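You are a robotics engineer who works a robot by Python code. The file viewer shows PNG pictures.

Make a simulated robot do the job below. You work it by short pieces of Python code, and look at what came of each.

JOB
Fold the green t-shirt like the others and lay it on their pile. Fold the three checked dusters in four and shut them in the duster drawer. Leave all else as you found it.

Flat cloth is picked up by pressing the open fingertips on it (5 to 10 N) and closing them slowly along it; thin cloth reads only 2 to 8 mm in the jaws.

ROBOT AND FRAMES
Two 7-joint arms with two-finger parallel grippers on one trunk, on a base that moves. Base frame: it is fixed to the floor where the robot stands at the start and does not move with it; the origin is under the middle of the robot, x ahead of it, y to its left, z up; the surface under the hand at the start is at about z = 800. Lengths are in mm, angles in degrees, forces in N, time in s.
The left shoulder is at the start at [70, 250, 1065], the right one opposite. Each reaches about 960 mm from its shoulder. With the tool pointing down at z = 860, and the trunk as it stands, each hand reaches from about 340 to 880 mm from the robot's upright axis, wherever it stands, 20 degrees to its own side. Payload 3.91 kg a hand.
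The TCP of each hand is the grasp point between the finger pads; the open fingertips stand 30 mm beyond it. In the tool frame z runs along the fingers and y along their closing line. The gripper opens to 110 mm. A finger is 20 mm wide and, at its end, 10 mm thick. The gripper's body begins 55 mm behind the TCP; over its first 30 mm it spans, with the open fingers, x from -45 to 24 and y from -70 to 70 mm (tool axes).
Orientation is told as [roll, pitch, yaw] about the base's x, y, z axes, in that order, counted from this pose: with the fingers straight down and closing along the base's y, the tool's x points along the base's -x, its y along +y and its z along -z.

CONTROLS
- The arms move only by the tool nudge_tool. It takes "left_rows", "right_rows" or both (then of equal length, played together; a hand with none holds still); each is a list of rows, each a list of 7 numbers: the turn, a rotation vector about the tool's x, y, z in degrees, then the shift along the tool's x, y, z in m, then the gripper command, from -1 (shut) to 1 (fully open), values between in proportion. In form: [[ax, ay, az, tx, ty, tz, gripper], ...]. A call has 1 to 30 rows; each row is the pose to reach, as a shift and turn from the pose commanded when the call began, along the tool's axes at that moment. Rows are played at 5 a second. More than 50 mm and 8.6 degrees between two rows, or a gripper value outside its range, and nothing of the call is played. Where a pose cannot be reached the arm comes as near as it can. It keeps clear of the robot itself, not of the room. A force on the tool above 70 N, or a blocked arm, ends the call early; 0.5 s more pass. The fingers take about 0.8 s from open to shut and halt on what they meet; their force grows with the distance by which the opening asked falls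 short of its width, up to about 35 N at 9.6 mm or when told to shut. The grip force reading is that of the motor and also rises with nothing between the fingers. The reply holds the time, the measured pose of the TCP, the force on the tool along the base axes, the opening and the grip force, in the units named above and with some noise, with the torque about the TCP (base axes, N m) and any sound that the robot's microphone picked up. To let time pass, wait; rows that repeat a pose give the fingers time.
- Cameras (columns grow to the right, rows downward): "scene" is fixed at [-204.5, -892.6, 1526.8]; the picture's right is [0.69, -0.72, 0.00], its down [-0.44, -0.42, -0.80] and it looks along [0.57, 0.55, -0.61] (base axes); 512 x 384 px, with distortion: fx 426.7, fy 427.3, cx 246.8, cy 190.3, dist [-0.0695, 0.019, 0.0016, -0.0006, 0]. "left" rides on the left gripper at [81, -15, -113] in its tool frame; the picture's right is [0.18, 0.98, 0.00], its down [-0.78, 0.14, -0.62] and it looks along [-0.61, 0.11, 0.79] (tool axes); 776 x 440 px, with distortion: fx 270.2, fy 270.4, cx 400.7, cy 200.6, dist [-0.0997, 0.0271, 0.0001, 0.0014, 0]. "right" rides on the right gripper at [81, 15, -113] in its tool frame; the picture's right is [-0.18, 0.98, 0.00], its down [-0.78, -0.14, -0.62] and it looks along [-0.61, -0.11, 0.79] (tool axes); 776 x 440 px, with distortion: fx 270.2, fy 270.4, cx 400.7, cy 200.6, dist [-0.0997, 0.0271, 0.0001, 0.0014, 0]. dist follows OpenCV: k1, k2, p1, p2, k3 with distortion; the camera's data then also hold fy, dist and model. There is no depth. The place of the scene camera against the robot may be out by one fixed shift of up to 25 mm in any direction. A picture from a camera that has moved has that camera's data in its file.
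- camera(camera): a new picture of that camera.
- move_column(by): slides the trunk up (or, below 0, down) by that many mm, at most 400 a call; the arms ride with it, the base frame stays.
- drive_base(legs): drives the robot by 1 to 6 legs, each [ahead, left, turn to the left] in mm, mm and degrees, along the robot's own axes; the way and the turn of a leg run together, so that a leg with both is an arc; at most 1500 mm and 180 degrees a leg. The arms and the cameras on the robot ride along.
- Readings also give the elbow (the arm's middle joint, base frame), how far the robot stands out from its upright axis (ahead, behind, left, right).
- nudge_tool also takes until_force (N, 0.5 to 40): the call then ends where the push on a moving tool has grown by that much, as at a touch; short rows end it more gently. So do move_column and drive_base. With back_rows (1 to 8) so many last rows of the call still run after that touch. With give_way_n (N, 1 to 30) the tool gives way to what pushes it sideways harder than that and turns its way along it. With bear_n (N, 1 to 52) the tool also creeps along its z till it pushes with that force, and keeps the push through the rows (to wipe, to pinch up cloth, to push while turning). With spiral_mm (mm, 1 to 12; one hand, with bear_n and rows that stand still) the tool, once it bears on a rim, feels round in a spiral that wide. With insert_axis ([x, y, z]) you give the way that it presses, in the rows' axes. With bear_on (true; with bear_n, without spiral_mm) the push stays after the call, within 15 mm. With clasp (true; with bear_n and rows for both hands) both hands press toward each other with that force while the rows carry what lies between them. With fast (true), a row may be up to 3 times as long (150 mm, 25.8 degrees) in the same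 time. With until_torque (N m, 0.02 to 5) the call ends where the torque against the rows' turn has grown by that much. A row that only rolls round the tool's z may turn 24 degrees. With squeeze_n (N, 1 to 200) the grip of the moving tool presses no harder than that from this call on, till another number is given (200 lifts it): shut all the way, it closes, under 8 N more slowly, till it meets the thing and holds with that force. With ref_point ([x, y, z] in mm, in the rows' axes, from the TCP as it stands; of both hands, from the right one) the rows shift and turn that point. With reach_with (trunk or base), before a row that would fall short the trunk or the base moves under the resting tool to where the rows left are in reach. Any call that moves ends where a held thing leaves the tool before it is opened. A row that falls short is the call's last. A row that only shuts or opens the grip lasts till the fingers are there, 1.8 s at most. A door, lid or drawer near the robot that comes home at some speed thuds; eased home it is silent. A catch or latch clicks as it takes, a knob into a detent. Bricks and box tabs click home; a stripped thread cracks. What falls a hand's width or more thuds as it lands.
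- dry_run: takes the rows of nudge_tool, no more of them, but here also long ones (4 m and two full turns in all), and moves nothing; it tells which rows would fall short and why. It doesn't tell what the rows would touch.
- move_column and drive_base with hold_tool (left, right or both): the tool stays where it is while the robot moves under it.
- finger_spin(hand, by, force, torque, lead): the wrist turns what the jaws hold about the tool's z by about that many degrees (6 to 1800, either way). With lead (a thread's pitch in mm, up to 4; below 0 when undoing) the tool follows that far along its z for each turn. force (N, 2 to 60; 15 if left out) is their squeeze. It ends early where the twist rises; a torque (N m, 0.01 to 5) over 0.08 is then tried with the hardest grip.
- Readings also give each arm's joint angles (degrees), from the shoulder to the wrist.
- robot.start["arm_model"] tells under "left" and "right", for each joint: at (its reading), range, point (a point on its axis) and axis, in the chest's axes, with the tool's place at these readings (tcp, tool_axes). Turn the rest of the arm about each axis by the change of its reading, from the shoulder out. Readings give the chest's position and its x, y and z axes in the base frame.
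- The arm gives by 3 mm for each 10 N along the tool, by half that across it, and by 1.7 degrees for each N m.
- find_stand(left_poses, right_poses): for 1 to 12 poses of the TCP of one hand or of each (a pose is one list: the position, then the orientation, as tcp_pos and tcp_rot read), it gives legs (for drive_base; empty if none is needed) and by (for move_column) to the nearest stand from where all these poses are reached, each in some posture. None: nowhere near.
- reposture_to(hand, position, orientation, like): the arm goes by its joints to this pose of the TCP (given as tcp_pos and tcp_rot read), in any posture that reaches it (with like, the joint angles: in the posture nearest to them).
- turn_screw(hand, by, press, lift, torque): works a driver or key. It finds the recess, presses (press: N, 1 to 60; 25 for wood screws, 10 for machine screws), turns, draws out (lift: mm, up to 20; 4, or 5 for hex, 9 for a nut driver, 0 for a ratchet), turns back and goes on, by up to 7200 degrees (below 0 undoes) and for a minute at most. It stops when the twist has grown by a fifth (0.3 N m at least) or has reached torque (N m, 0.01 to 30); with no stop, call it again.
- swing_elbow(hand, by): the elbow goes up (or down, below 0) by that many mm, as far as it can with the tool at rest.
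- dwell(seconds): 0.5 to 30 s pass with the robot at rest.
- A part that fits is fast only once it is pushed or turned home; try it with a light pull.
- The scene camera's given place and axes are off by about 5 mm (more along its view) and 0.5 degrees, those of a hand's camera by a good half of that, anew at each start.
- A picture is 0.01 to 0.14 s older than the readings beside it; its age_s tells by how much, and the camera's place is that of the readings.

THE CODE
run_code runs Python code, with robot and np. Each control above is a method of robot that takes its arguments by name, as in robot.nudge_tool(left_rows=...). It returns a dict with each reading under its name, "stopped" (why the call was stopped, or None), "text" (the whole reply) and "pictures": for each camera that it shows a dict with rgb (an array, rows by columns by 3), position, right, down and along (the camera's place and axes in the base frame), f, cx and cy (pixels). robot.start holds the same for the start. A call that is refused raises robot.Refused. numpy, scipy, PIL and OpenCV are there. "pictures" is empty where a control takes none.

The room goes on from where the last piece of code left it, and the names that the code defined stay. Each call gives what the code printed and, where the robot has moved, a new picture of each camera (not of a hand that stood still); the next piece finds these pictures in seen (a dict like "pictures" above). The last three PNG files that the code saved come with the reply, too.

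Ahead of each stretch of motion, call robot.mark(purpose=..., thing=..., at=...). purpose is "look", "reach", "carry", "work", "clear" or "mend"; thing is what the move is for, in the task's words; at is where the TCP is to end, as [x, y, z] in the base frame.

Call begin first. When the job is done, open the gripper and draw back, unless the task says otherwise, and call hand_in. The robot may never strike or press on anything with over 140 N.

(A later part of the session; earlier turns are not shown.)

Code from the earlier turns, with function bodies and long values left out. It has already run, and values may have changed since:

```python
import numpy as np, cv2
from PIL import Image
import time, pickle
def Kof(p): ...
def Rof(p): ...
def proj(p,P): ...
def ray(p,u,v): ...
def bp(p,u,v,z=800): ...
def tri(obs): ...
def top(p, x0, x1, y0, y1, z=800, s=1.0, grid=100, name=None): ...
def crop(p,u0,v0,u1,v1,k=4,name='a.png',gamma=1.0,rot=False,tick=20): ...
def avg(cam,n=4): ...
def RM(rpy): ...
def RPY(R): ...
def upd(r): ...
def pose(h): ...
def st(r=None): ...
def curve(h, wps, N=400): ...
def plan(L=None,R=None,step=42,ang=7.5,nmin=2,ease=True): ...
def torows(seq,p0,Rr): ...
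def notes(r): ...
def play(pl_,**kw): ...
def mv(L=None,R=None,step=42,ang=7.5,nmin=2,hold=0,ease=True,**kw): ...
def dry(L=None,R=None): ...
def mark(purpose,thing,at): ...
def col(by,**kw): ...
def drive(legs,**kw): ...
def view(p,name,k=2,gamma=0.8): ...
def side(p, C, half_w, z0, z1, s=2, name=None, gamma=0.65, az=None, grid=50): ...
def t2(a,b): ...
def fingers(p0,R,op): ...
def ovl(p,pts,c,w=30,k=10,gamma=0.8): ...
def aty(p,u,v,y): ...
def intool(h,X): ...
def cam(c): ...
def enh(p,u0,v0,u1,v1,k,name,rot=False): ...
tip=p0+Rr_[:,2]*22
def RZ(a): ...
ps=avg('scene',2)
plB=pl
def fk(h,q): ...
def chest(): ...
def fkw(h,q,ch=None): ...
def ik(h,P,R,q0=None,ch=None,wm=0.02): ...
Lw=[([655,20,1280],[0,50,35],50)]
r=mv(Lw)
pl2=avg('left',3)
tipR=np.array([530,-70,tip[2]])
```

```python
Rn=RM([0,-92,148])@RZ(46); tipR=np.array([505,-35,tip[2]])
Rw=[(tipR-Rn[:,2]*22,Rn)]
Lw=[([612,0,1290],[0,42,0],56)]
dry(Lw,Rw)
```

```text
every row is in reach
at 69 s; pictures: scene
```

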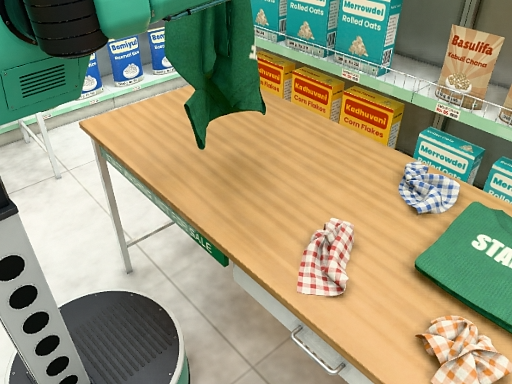

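```python
mark('reach','green t-shirt second hem corner',[548,5,1255])
r=mv(Lw,Rw,ang=4.5); st(r)
time.sleep(3.5)
pl3=cam('left'); ps3=cam('scene')
crop(pl3,280,0,540,230,5,'a.png',0.55,tick=10);
```

```text
> left joints allow a turn about the tool's z of: [220.0, -130.0]
  > right joints allow a turn about the tool's z of: [360.0, -10.0]
L [610.9, -0.1, 1288.6] [0.4, 42.2, 0.1] F [-0.5, -0.2, -1.0] op 55.2 0.2 elb [462.6, 247.5, 1455.2] q [104, 3, -107, 51, 142, -115, 52]
R [522.9, -46.1, 1688.6] [92.9, -43.9, 55.6] F [-0.4, -0.8, -1.5] op 2.4 15.8 elb [467.9, -212.9, 1386.9] q [90, -5, -10, 58, -38, 108, -161]
t 72.0 base [1.3, 1.1, 0.2] chest [7.5, 0.1, 1365.3]
at 76 s; pictures: scene, right, left, a.png
```

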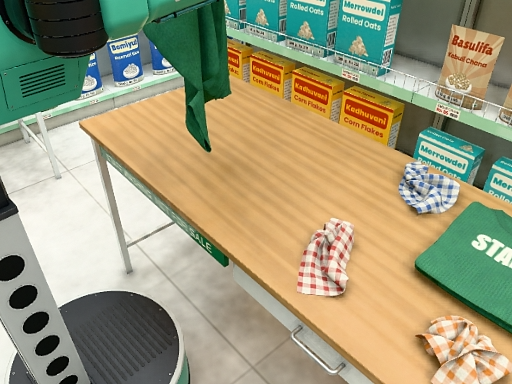

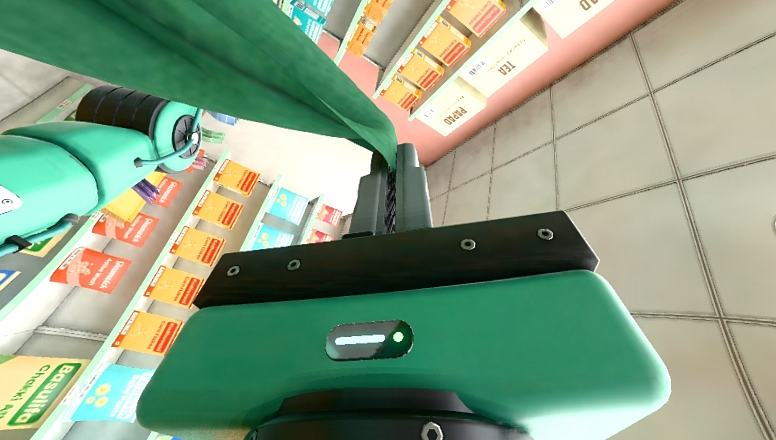

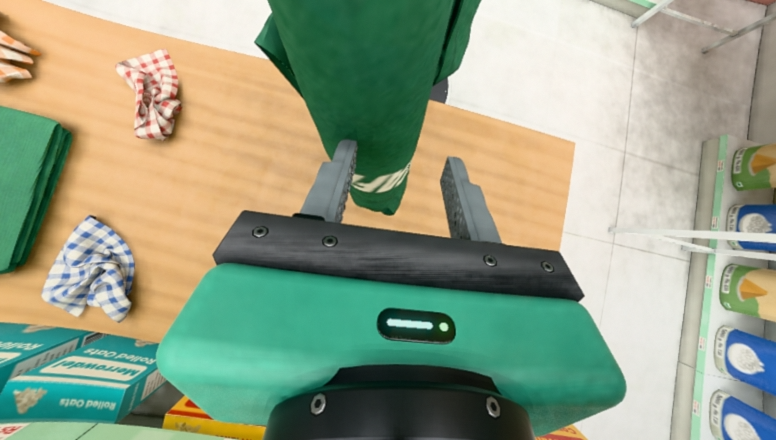

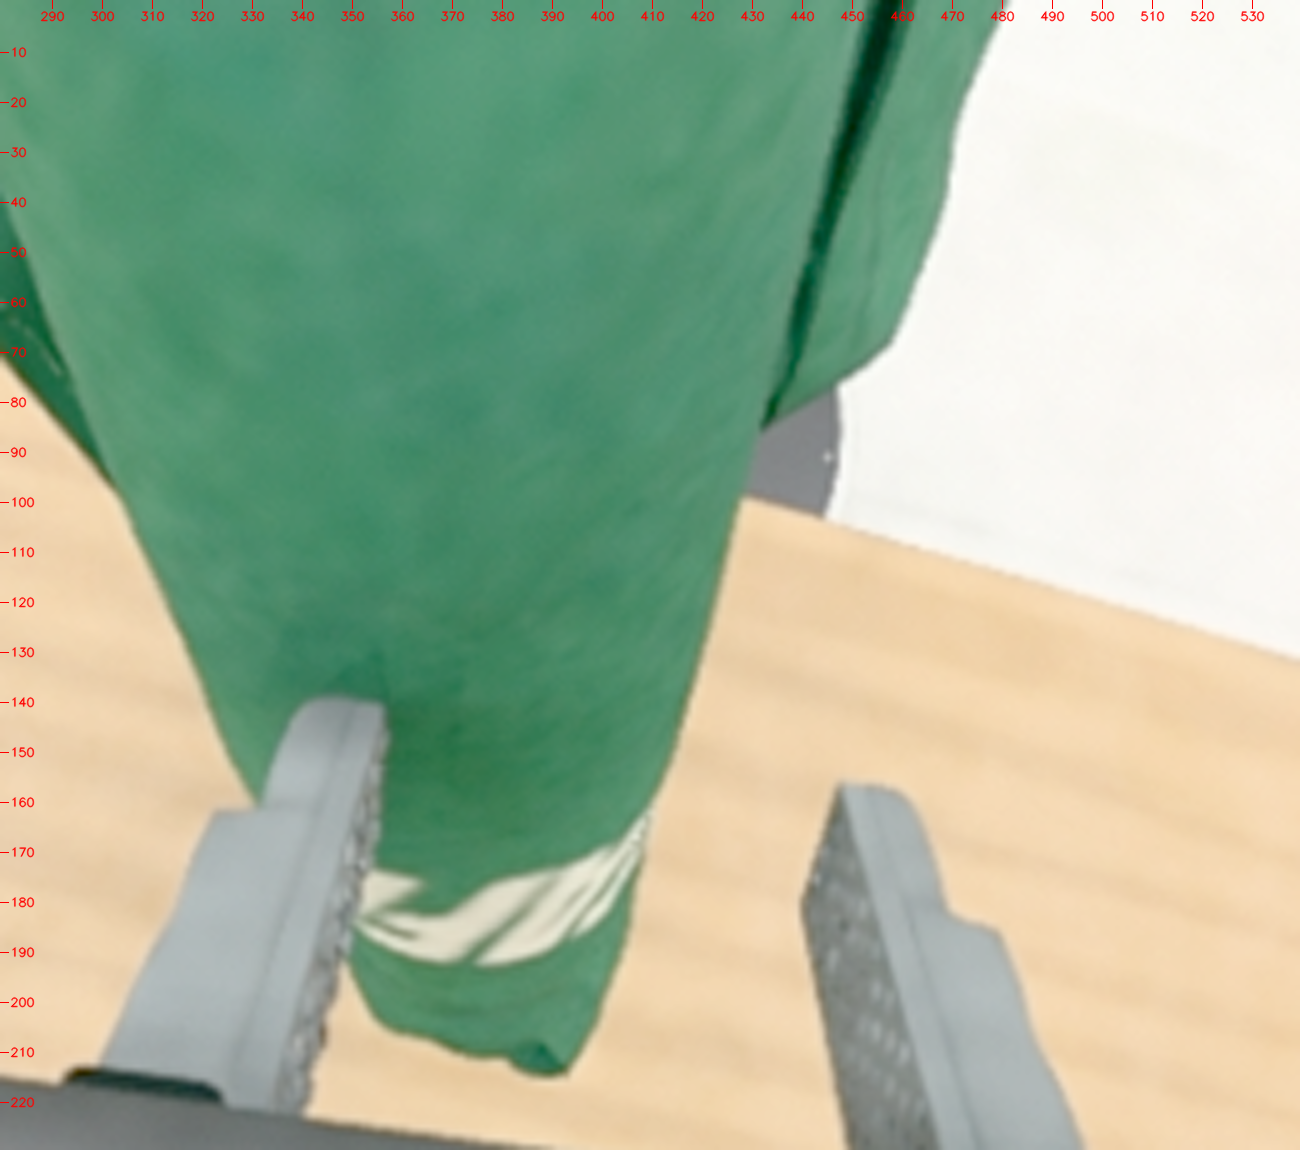

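```python
pl3=avg('left',2)
crop(pl3,400,0,500,110,10,'a.png',0.55,tick=10)
for z in(1260,1245,1230): print(z,bp(pl3,433,86,z).round(),bp(pl3,450,73,z-4).round(),bp(pl3,458,68,z-12).round())
print(pl3['position'])
```

```text
1260 [ 534.   16. 1260.] [ 519.   27. 1256.] [ 509.   35. 1248.]
1245 [ 525.   19. 1245.] [ 510.   31. 1241.] [ 499.   39. 1233.]
1230 [ 517.   21. 1230.] [ 501.   35. 1226.] [ 489.   43. 1218.]
[ 626.4  -15.7 1427.9]
at 76 s; pictures: a.png
```

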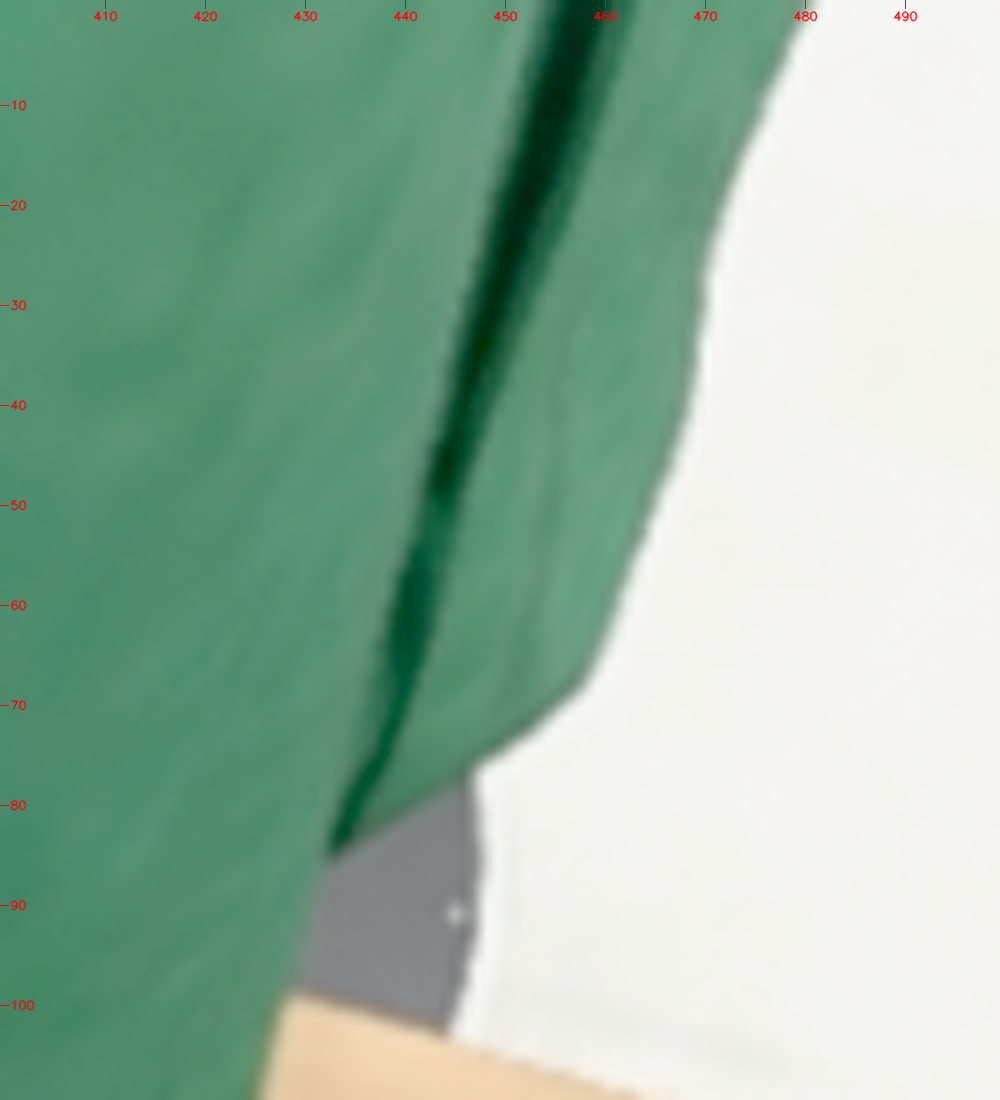

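```python
mark('reach','green t-shirt second hem corner',[526,28,1270])
Lw=[([605,45,1285],[0,46,6],56),([572,58,1276],[0,50,10],56),([566,32,1274],[0,50,10],56)]
dry(Lw)
r=mv(Lw,step=18); st(r)
time.sleep(2)
pl4=cam('left')
crop(pl4,300,20,520,230,5,'a.png',0.55,tick=10);
```

```text
every row is in reach
  > left joints allow a turn about the tool's z of: [240.0, -120.0]
  off left 4.1
L [568.9, 31.4, 1276.8] [0.0, 49.7, 10.0] F [-0.6, 0.1, 0.0] op 55.2 0.0 elb [454.7, 329.1, 1449.8] q [103, 14, -107, 67, 150, -107, 64]
R [523.2, -44.2, 1688.6] [92.9, -43.9, 55.6] F [-0.1, 0.0, -1.1] op 2.4 15.3 elb [468.9, -212.6, 1383.5] q [90, -5, -10, 58, -38, 108, -161]
t 78.5 base [1.3, 1.1, 0.2] chest [7.3, 0.5, 1365.5]
at 81 s; pictures: scene, left, a.png
```

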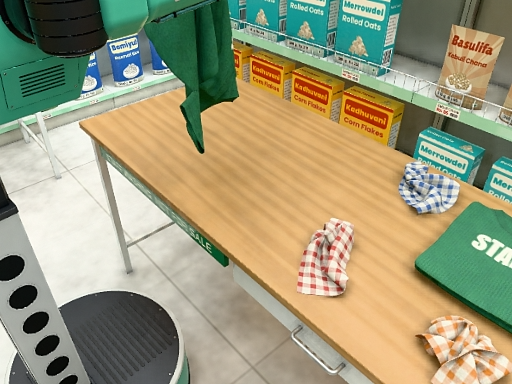

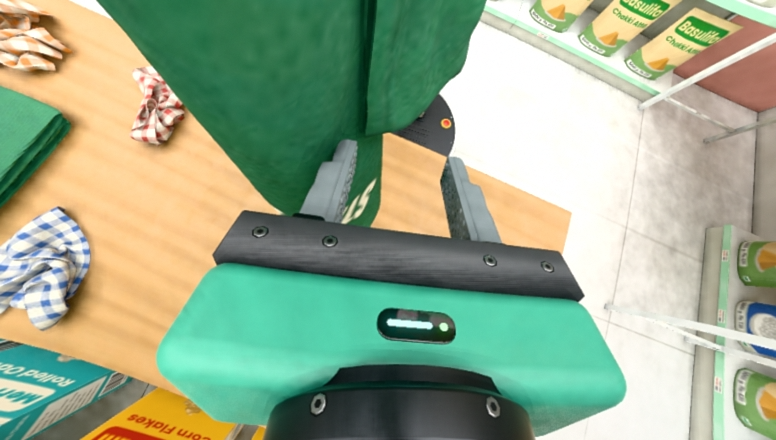

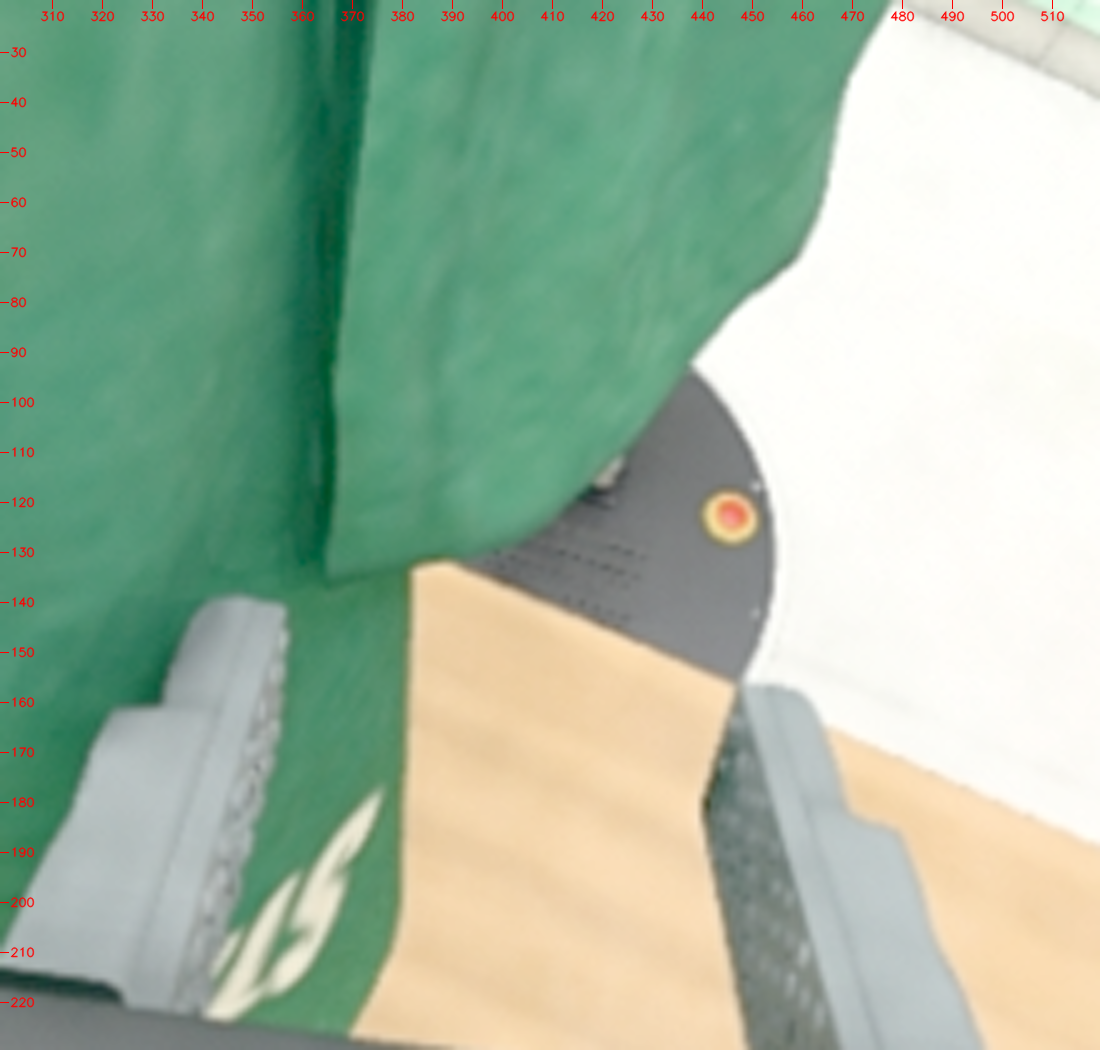

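```python
for z in(1255,1245,1235): X=bp(pl4,365,135,z); print(X.round(),intool('left',X), intool('left',bp(pl4,386,132,z-4)))
p0,Rl=pose('left')
t=p0+np.array([-36,-7,-4])
r=mv([(t,None,56)],step=14); st(r)
time.sleep(2)
pl5=cam('left')
crop(pl5,300,20,520,230,5,'a.png',0.55,tick=10);
```

```text
[ 535.    2. 1255.] [  8.2 -23.5  43.3] [  9.1 -10.9  50.6]
[ 531.    0. 1245.] [  3.5 -24.1  53.3] [  4.6 -10.6  60.8]
[ 5.260e+02 -1.000e+00  1.235e+03] [ -1.2 -24.7  63.2] [  0.1 -10.4  70.9]
  > left joints allow a turn about the tool's z of: [250.0, -110.0]
L [531.0, 24.8, 1271.9] [0.1, 49.6, 9.9] F [0.0, 0.5, 0.4] op 55.2 0.0 elb [448.1, 343.8, 1452.1] q [104, 16, -107, 76, 151, -101, 67]
R [523.3, -44.1, 1688.8] [92.9, -43.9, 55.5] F [0.4, -0.1, -0.6] op 2.4 16.0 elb [468.9, -212.6, 1383.5] q [90, -5, -10, 59, -38, 108, -161]
t 82.7 base [1.3, 1.1, 0.2] chest [6.9, 1.1, 1367.1]
at 85 s; pictures: scene, left, a.png
```

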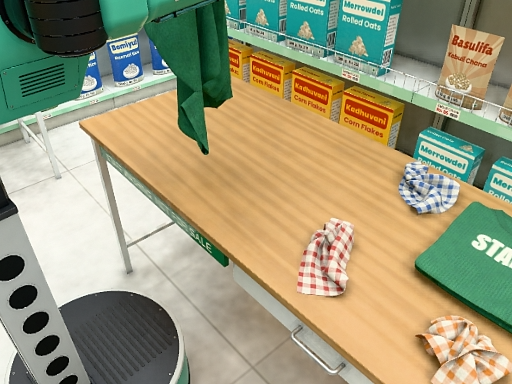

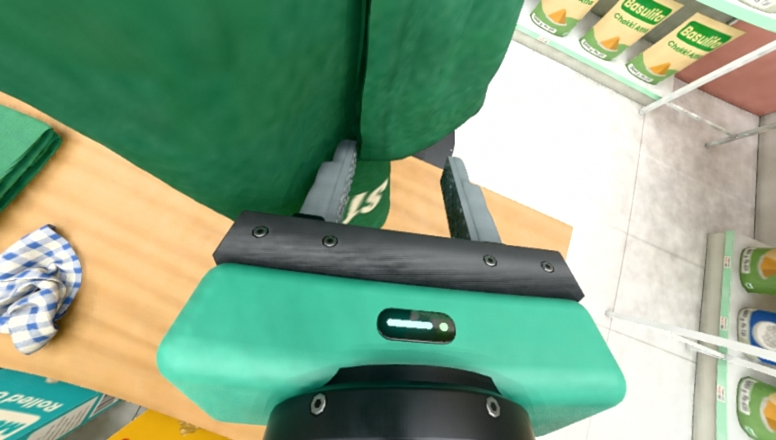

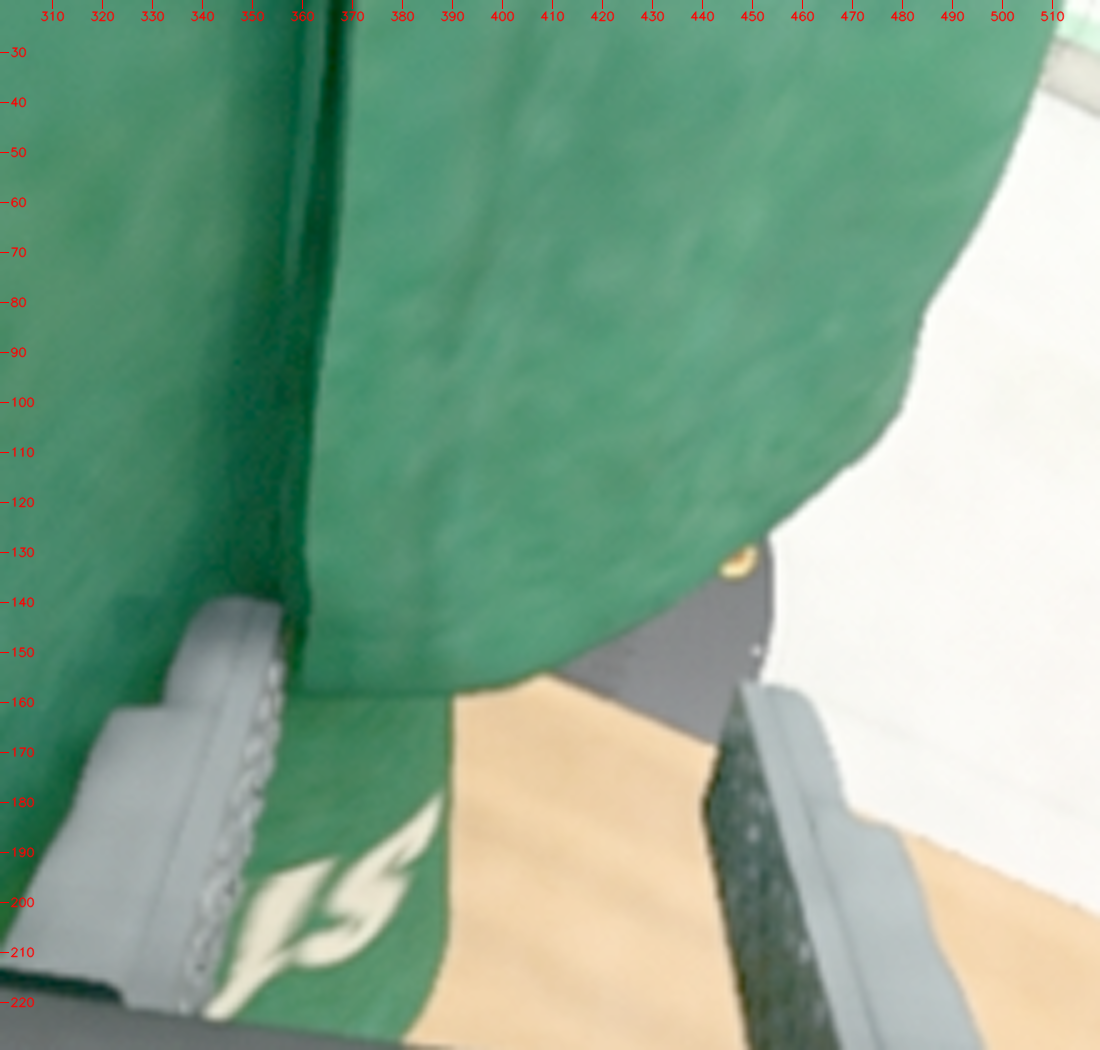

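```python
p0,Rl=pose('left')
t=p0+np.array([-42,-4,-2])
r=mv([(t,[0,52,-4],60)],step=18); st(r)
time.sleep(2)
pl6=cam('left')
crop(pl6,300,20,520,230,5,'a.png',0.55,tick=10);
```

```text
> left joints allow a turn about the tool's z of: [240.0, -120.0]
L [489.2, 20.7, 1270.5] [-0.5, 52.2, -4.2] F [-0.3, -0.1, 0.4] op 59.7 0.0 elb [452.9, 329.4, 1449.8] q [103, 14, -106, 81, 150, -106, 62]
R [523.2, -44.3, 1688.7] [92.9, -43.9, 55.5] F [0.2, 0.6, -1.1] op 2.4 15.5 elb [468.9, -212.6, 1383.5] q [90, -5, -10, 58, -38, 108, -161]
t 88.4 base [1.3, 1.1, 0.2] chest [7.1, 0.0, 1364.5]
at 91 s; pictures: scene, left, a.png
```

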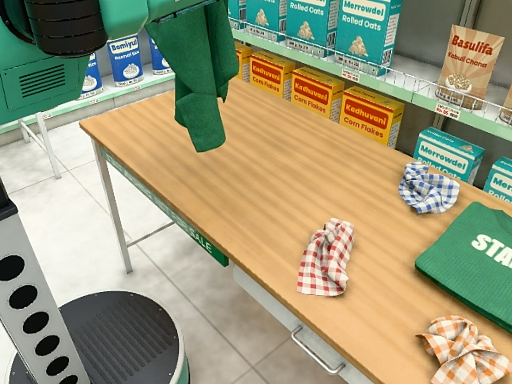

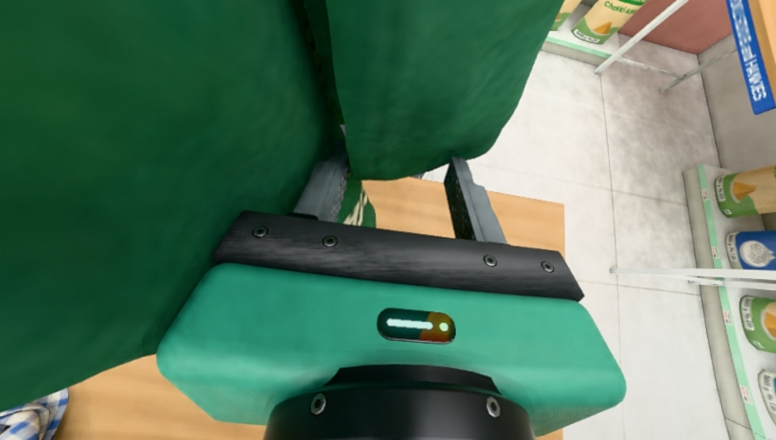

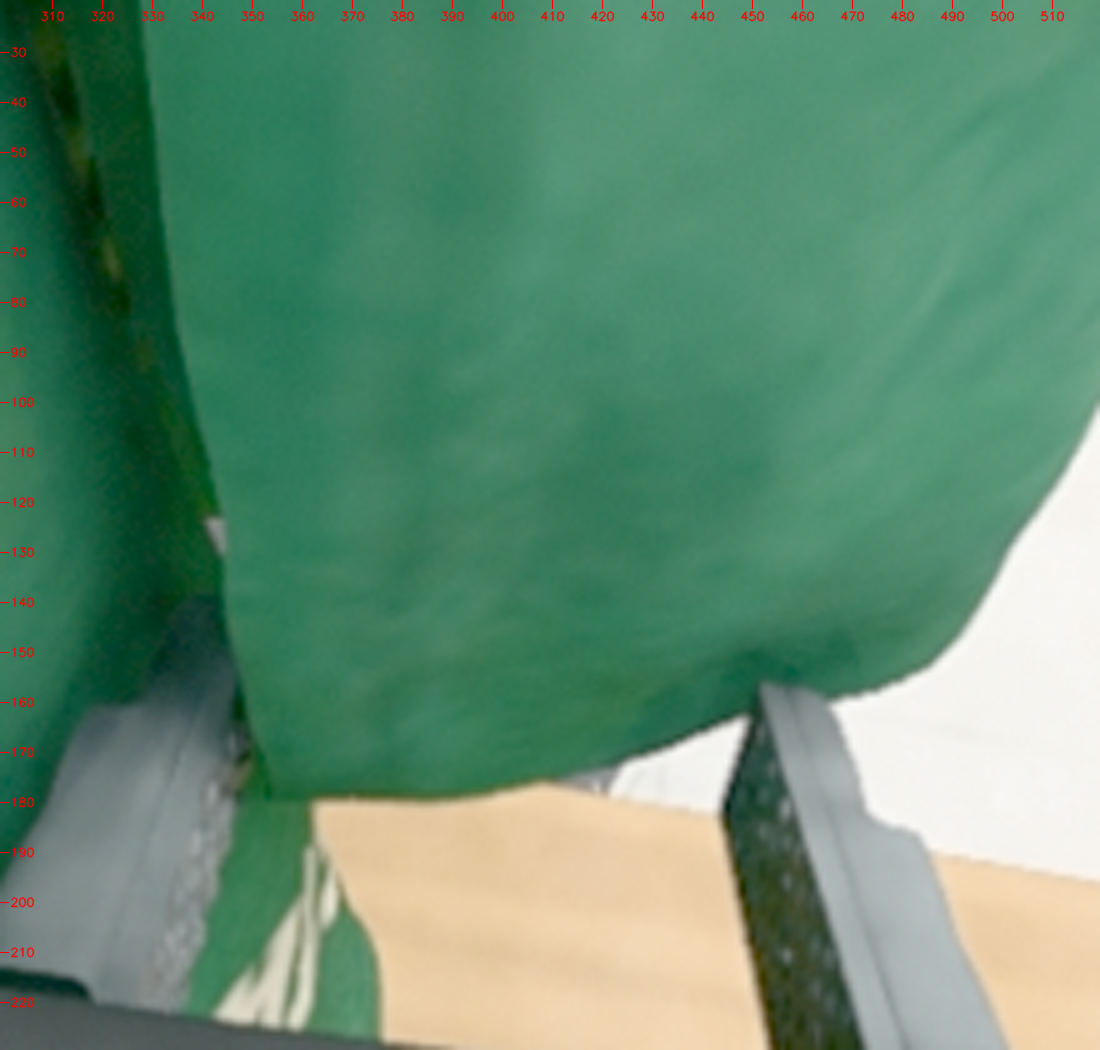

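```python
p0,Rl=pose('left')
r=mv([(p0+np.array([-8,14,5]),[0,52,-16],64)],step=10,ang=4)
pl7=cam('left'); i1=crop(pl7,300,60,520,230,4,None,0.55,tick=10)
Image.fromarray(i1).save('a.png'); st(r)
```

```text
> left joints allow a turn about the tool's z of: [230.0, -140.0]
L [482.3, 35.2, 1274.1] [0.0, 52.0, -16.1] F [1.0, -0.1, 0.4] op 63.7 0.0 elb [453.6, 322.9, 1449.9] q [104, 13, -105, 82, 146, -113, 55]
R [523.3, -44.4, 1688.6] [93.0, -43.9, 55.5] F [0.2, 0.7, -1.8] op 2.4 15.9 elb [468.9, -212.6, 1383.5] q [90, -5, -10, 58, -38, 108, -161]
t 92.8 base [1.3, 1.1, 0.2] chest [7.1, -0.1, 1364.5]
at 93 s; pictures: scene, left, a.png
```

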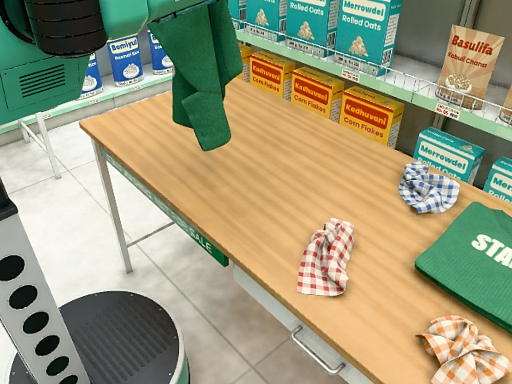

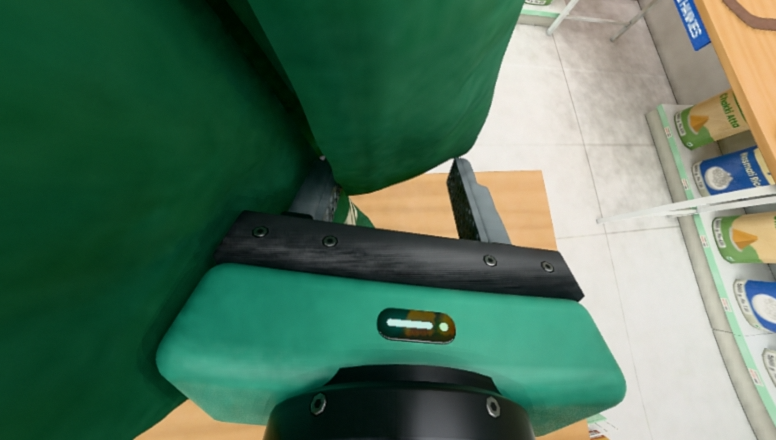

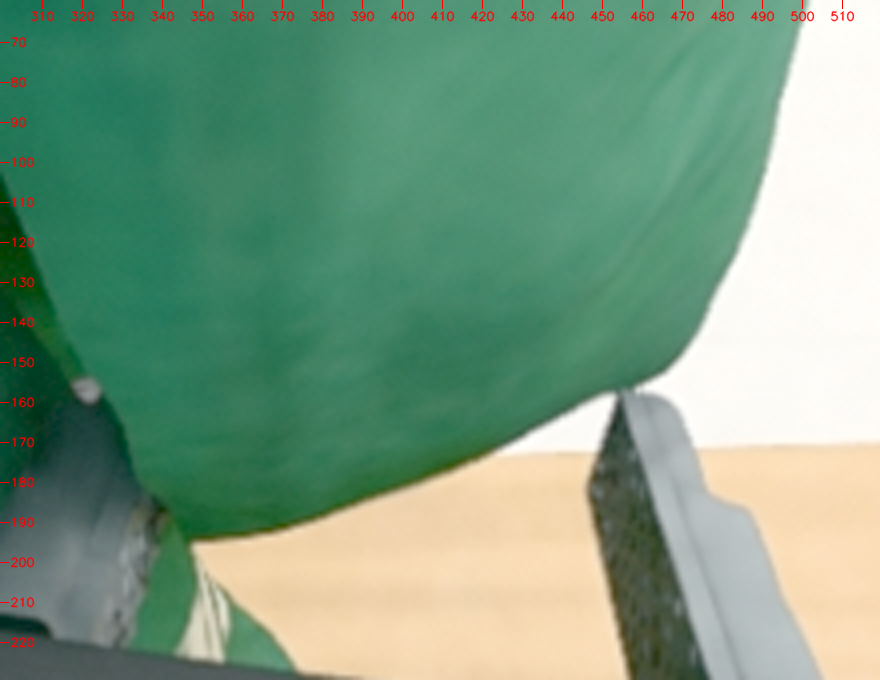

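```python
p0,Rl=pose('left')
r=mv([(p0+Rl@np.array([5,-10,0]),None,0)],nmin=5,hold=1); st(r)
pl8=cam('left'); crop(pl8,300,60,520,240,5,'a.png',0.45,tick=10);
```

```text
> left joints allow a turn about the tool's z of: [230.0, -130.0]
L [475.7, 27.0, 1278.0] [0.1, 51.8, -15.9] F [-0.5, 0.0, 0.1] op 3.9 9.5 elb [453.6, 315.0, 1457.1] q [104, 12, -105, 83, 146, -112, 57]
R [523.4, -44.5, 1688.5] [93.0, -43.9, 55.5] F [-0.6, 0.6, -0.5] op 2.4 15.8 elb [468.9, -212.6, 1383.5] q [90, -5, -10, 58, -38, 108, -161]
t 96.4 base [1.3, 1.1, 0.2] chest [7.2, -0.2, 1364.5]
at 97 s; pictures: scene, left, a.png
```

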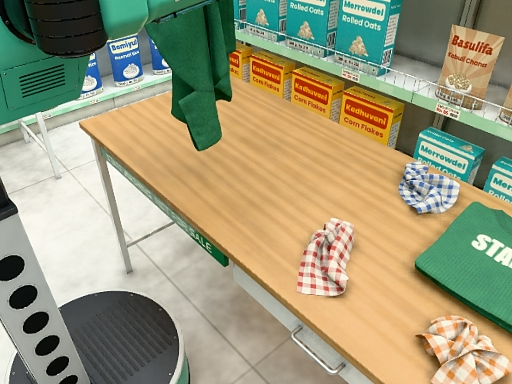

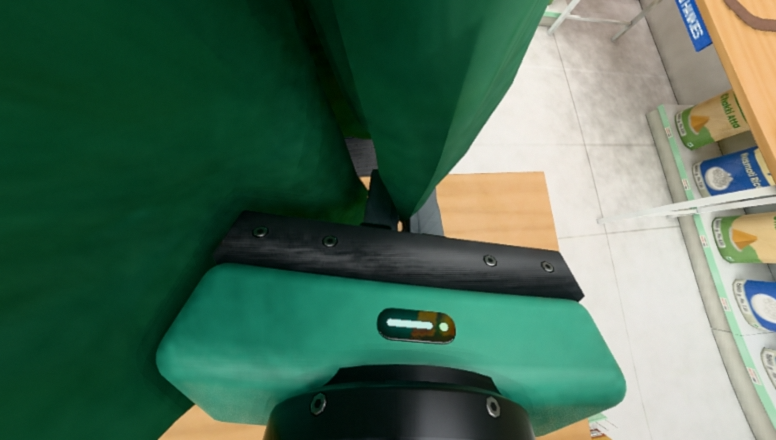

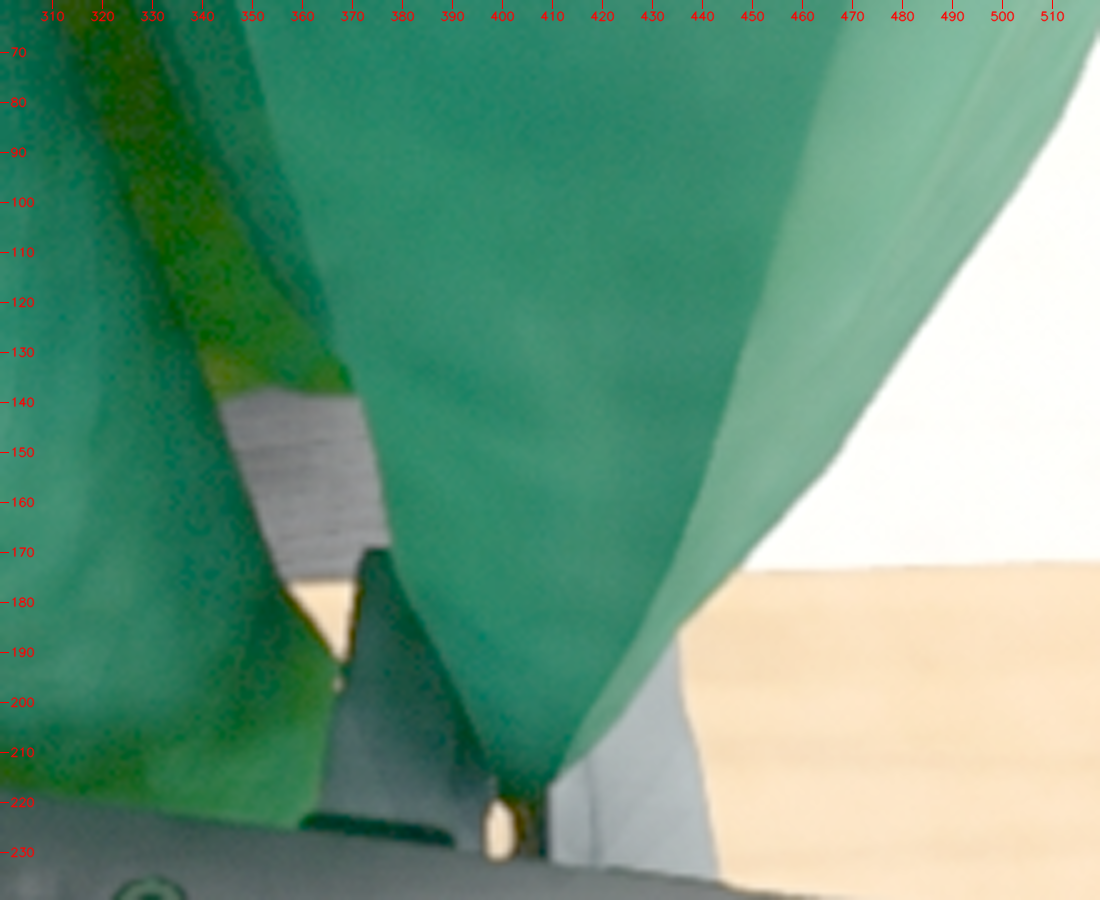

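```python
top(pl3,-900,1400,-300,1900,z=0,s=0.45,grid=200,name='a.png')
top(pl7,-1400,1000,-300,1900,z=0,s=0.45,grid=200,name='b.png')
top(ps3,-500,1800,-800,1900,z=0,s=0.45,grid=200,name='c.png')
print('table corners',bp(ps3,80,122).round(),bp(ps3,205,80).round(),bp(pl3,574,142).round(),bp(ps3,376,383).round(), bp(ps3,511,203).round())
print(robot.camera(camera='left')['text'])
```

```text
table corners [356. 486. 800.] [918. 441. 800.] [351. 508. 800.] [ 234. -790.  800.] [ 950. -797.  800.]
taken
at 99 s; pictures: a.png, b.png, c.png
```

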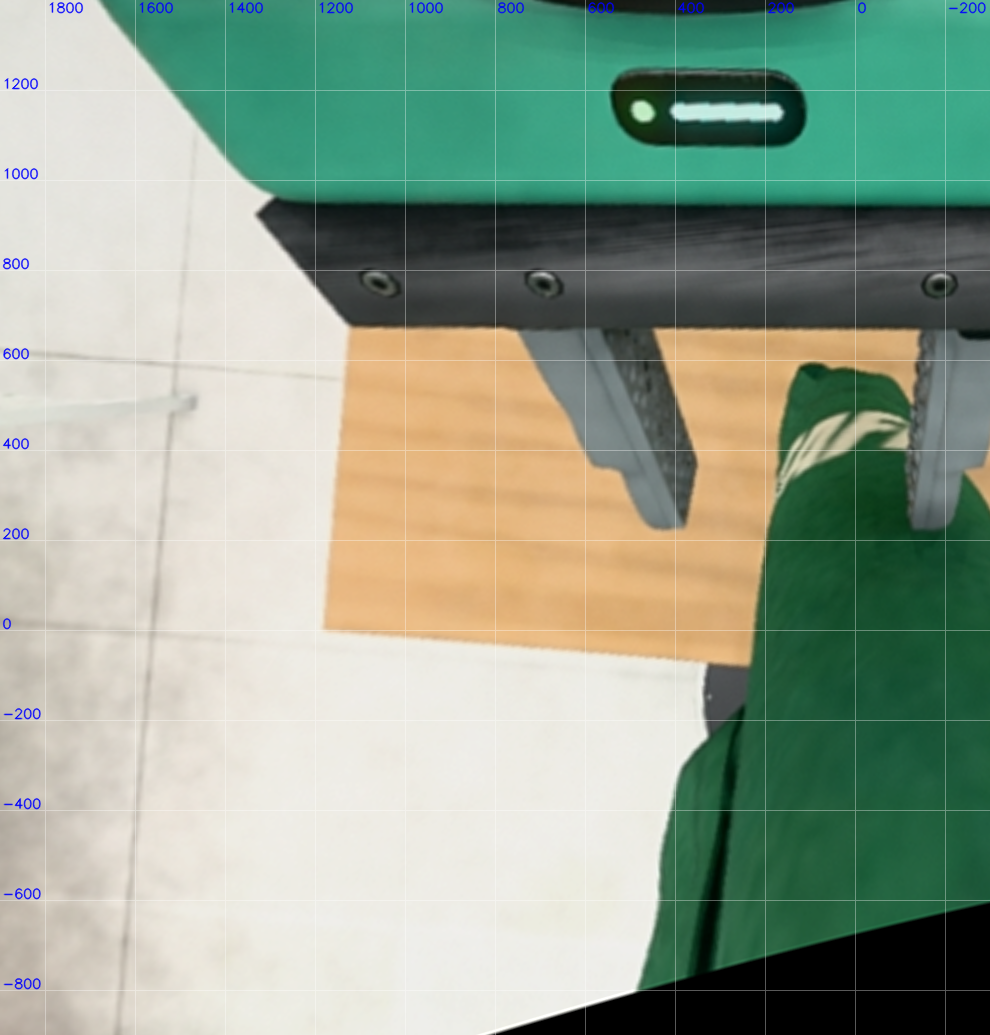

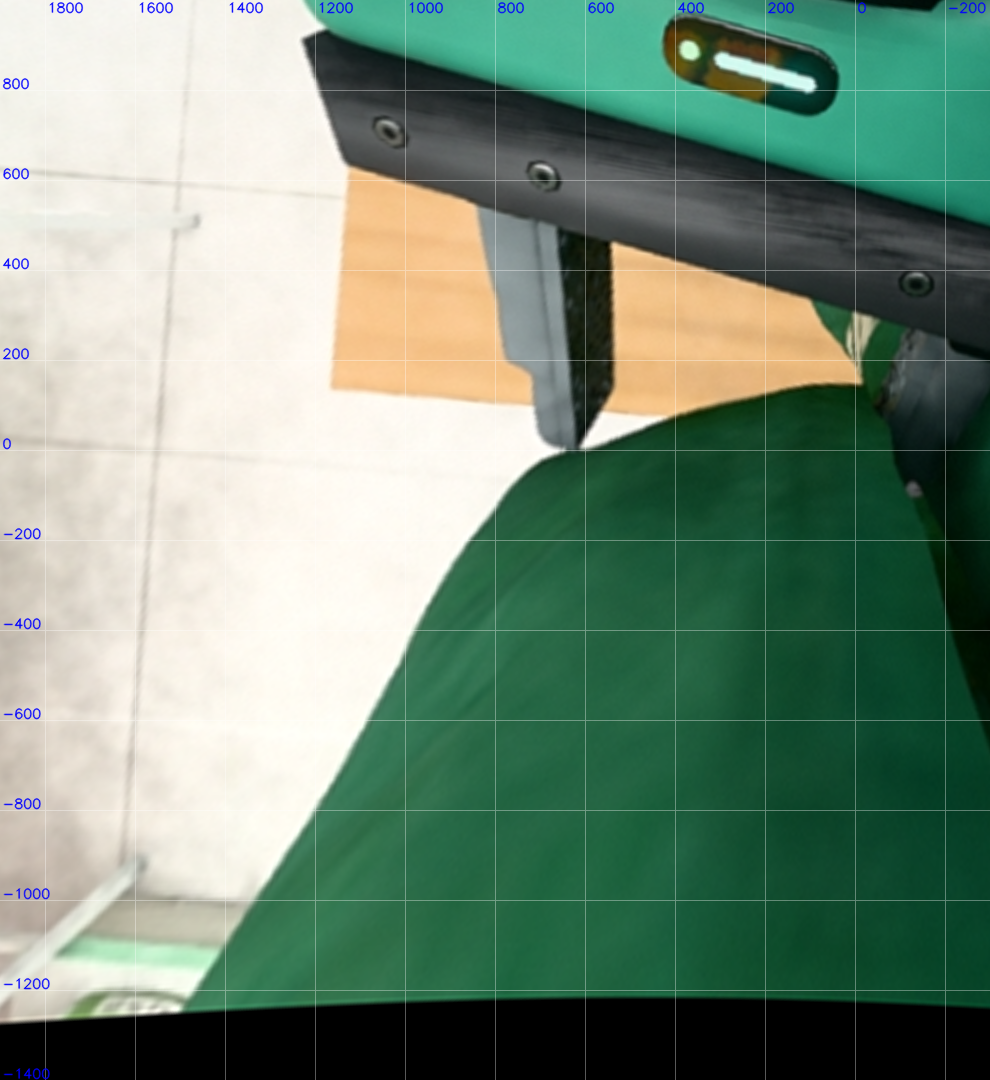

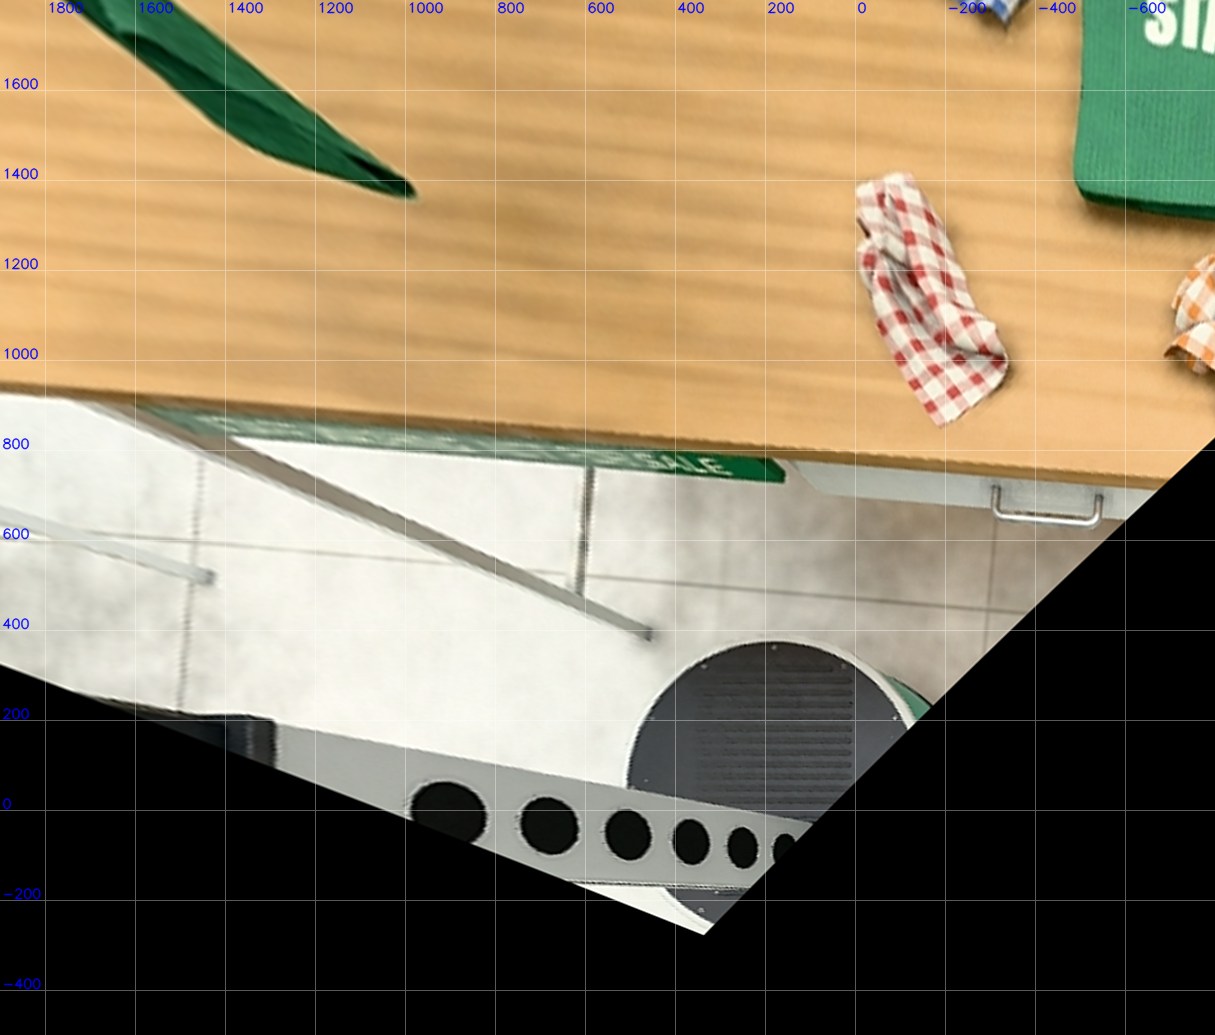

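```python
TH=-4.8
def T(x,y,z=0): c,s_=np.cos(np.radians(TH)),np.sin(np.radians(TH)); return np.array([c*x-s_*y,s_*x+c*y,z])
def Tinv(P): c,s_=np.cos(np.radians(TH)),np.sin(np.radians(TH)); return np.array([c*P[0]+s_*P[1],-s_*P[0]+c*P[1],P[2]])
def tipw(P,R,g=None,d=25):
    R=RM(R) if np.ndim(R)==1 else R
    return (np.array(P,float)-R[:,2]*d,R,g)
def tipof(h,d=25): p,R=pose(h); return p+R[:,2]*d
Lw=[tipw([500,140,1300],[0,35,10]),tipw([640,215,1400],[0,0,25]),tipw([760,170,1500],[0,-30,12]),tipw([800,70,1560],[0,-45,0])]
Rw=[tipw([490,-50,1660],RM([0,-82,118])@RZ(40)),tipw([455,-60,1620],RM([0,-70,70])@RZ(22)),tipw([425,-10,1585],RM([0,-60,42])@RZ(8)),tipw([415,40,1560],[0,-50,25])]
p=plan(Lw,Rw)
print([int(np.linalg.norm(a[0]+a[1][:,2]*25-b[0]-b[1][:,2]*25)) for a,b in zip(p['left'],p['right'])], np.linalg.norm(tipof('left')-tipof('right')))
dry(Lw,Rw)
for a,b in zip(Lw,Rw): print(*ik('left',a[0],a[1]),'|',*ik('right',b[0],b[1]))
```

```text
[429, 423, 417, 412, 405, 399, 396, 394, 394, 395, 397, 397, 394, 391, 390, 388, 384, 384, 386] 433.9954512727197
every row is in reach
[ 113.   33. -107.   91.  141. -101.   67.] 0.0 0.0 [ 393.  453. 1495.] | [  84.    7.  -10.   81.  -57.   97. -158.] 0.0 0.0 [ 470. -292. 1343.]
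[ 127.   32. -112.   79.  120.  -96.   67.] 0.0 0.0 [ 356.  448. 1568.] | [  87.   25.  -20.  114.  -87.   88. -138.] 0.0 0.0 [ 438. -413. 1365.]
[ 128.   21. -108.   64.  100.  -84.   52.] 0.0 0.0 [ 376.  374. 1595.] | [ 108.   27.  -44.  122.  -98.   94. -116.] 0.0 0.0 [ 415. -416. 1488.]
[ 129.   11. -106.   57.   94.  -72.   46.] 0.0 0.0 [ 385.  310. 1608.] | [ 125.   19.  -63.  116.  -92.   97. -103.] 0.0 0.0 [ 383. -364. 1591.]
at 99 s; pictures: scene
```

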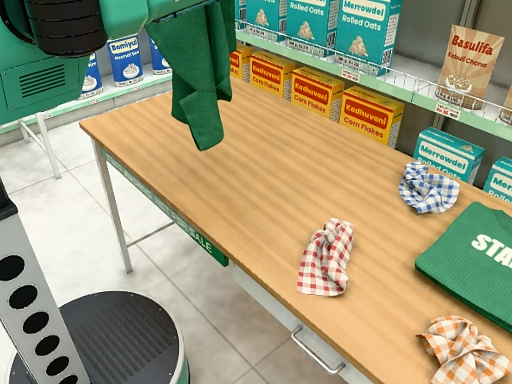

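```python
mark('work','green t-shirt: spread it by the hem corners',[790,70,1575])
r=mv(Lw,Rw,step=36); st(r)
```

```text
> left joints allow a turn about the tool's z of: [210.0, -130.0]
  > right joints allow a turn about the tool's z of: [270.0, -60.0]
L [782.8, 68.1, 1578.3] [0.1, -45.0, -0.3] F [-0.1, 0.0, -0.9] op 3.9 9.5 elb [381.0, 311.5, 1613.0] q [129, 11, -106, 58, 95, -72, 46]
R [397.9, 30.1, 1576.0] [0.0, -50.2, 25.2] F [-0.5, -0.1, -0.9] op 2.4 15.7 elb [388.5, -356.8, 1581.8] q [122, 18, -60, 116, -94, 100, -103]
t 104.0 base [1.3, 1.1, 0.2] chest [4.9, 0.2, 1366.2]
at 104 s; pictures: scene, right, left
```

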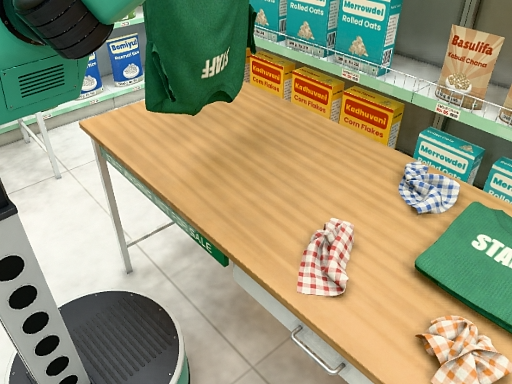

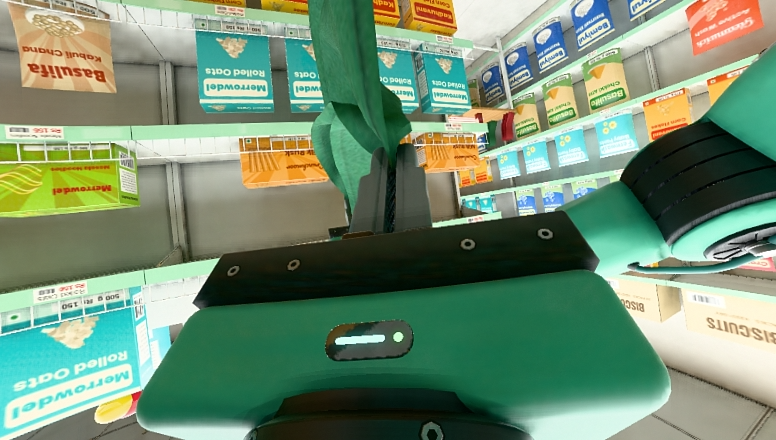

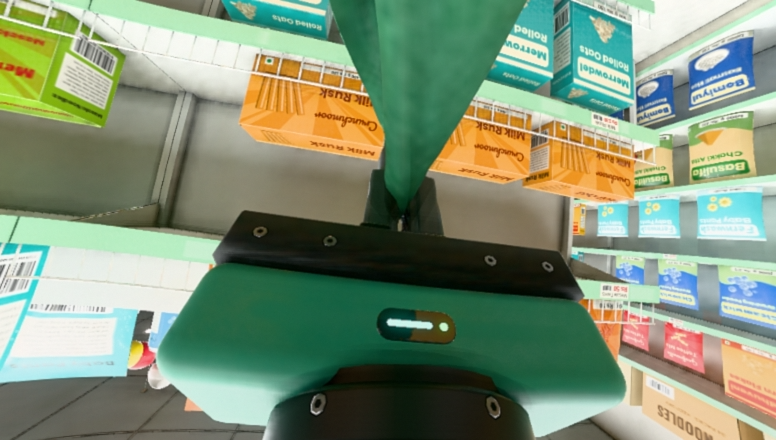

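```python
pL,RL=pose('left'); pR,RR=pose('right')
d=tipof('left')-tipof('right'); d/=np.linalg.norm(d)
mark('work','green t-shirt: draw the hem taut',pL+d*30)
r=mv([(pL+d*38,)],[(pR-d*32,)],step=8,until_force=2.0); st(r)
print(np.linalg.norm(tipof('left')-tipof('right')))
time.sleep(2)
ps=avg('scene',2); side(ps,(tipof('left')+tipof('right'))/2,420,820,1300,s=1.8,name='a.png',az=95);
```

```text
> left joints allow a turn about the tool's z of: [210.0, -130.0]
  > right joints allow a turn about the tool's z of: [270.0, -70.0]
L [818.9, 72.2, 1579.4] [0.1, -44.9, -0.3] F [-2.7, -0.4, -0.6] op 3.9 8.3 elb [397.8, 283.3, 1595.2] q [126, 7, -105, 46, 95, -72, 39]
R [365.1, 28.2, 1575.9] [0.0, -50.3, 25.2] F [1.0, 0.2, -0.8] op 2.4 16.1 elb [369.7, -360.9, 1607.9] q [127, 19, -61, 119, -89, 98, -99]
t 106.9 base [1.3, 1.1, 0.2] chest [4.2, -1.4, 1365.5]
455.4519587971662
at 109 s; pictures: scene, right, left, a.png
```

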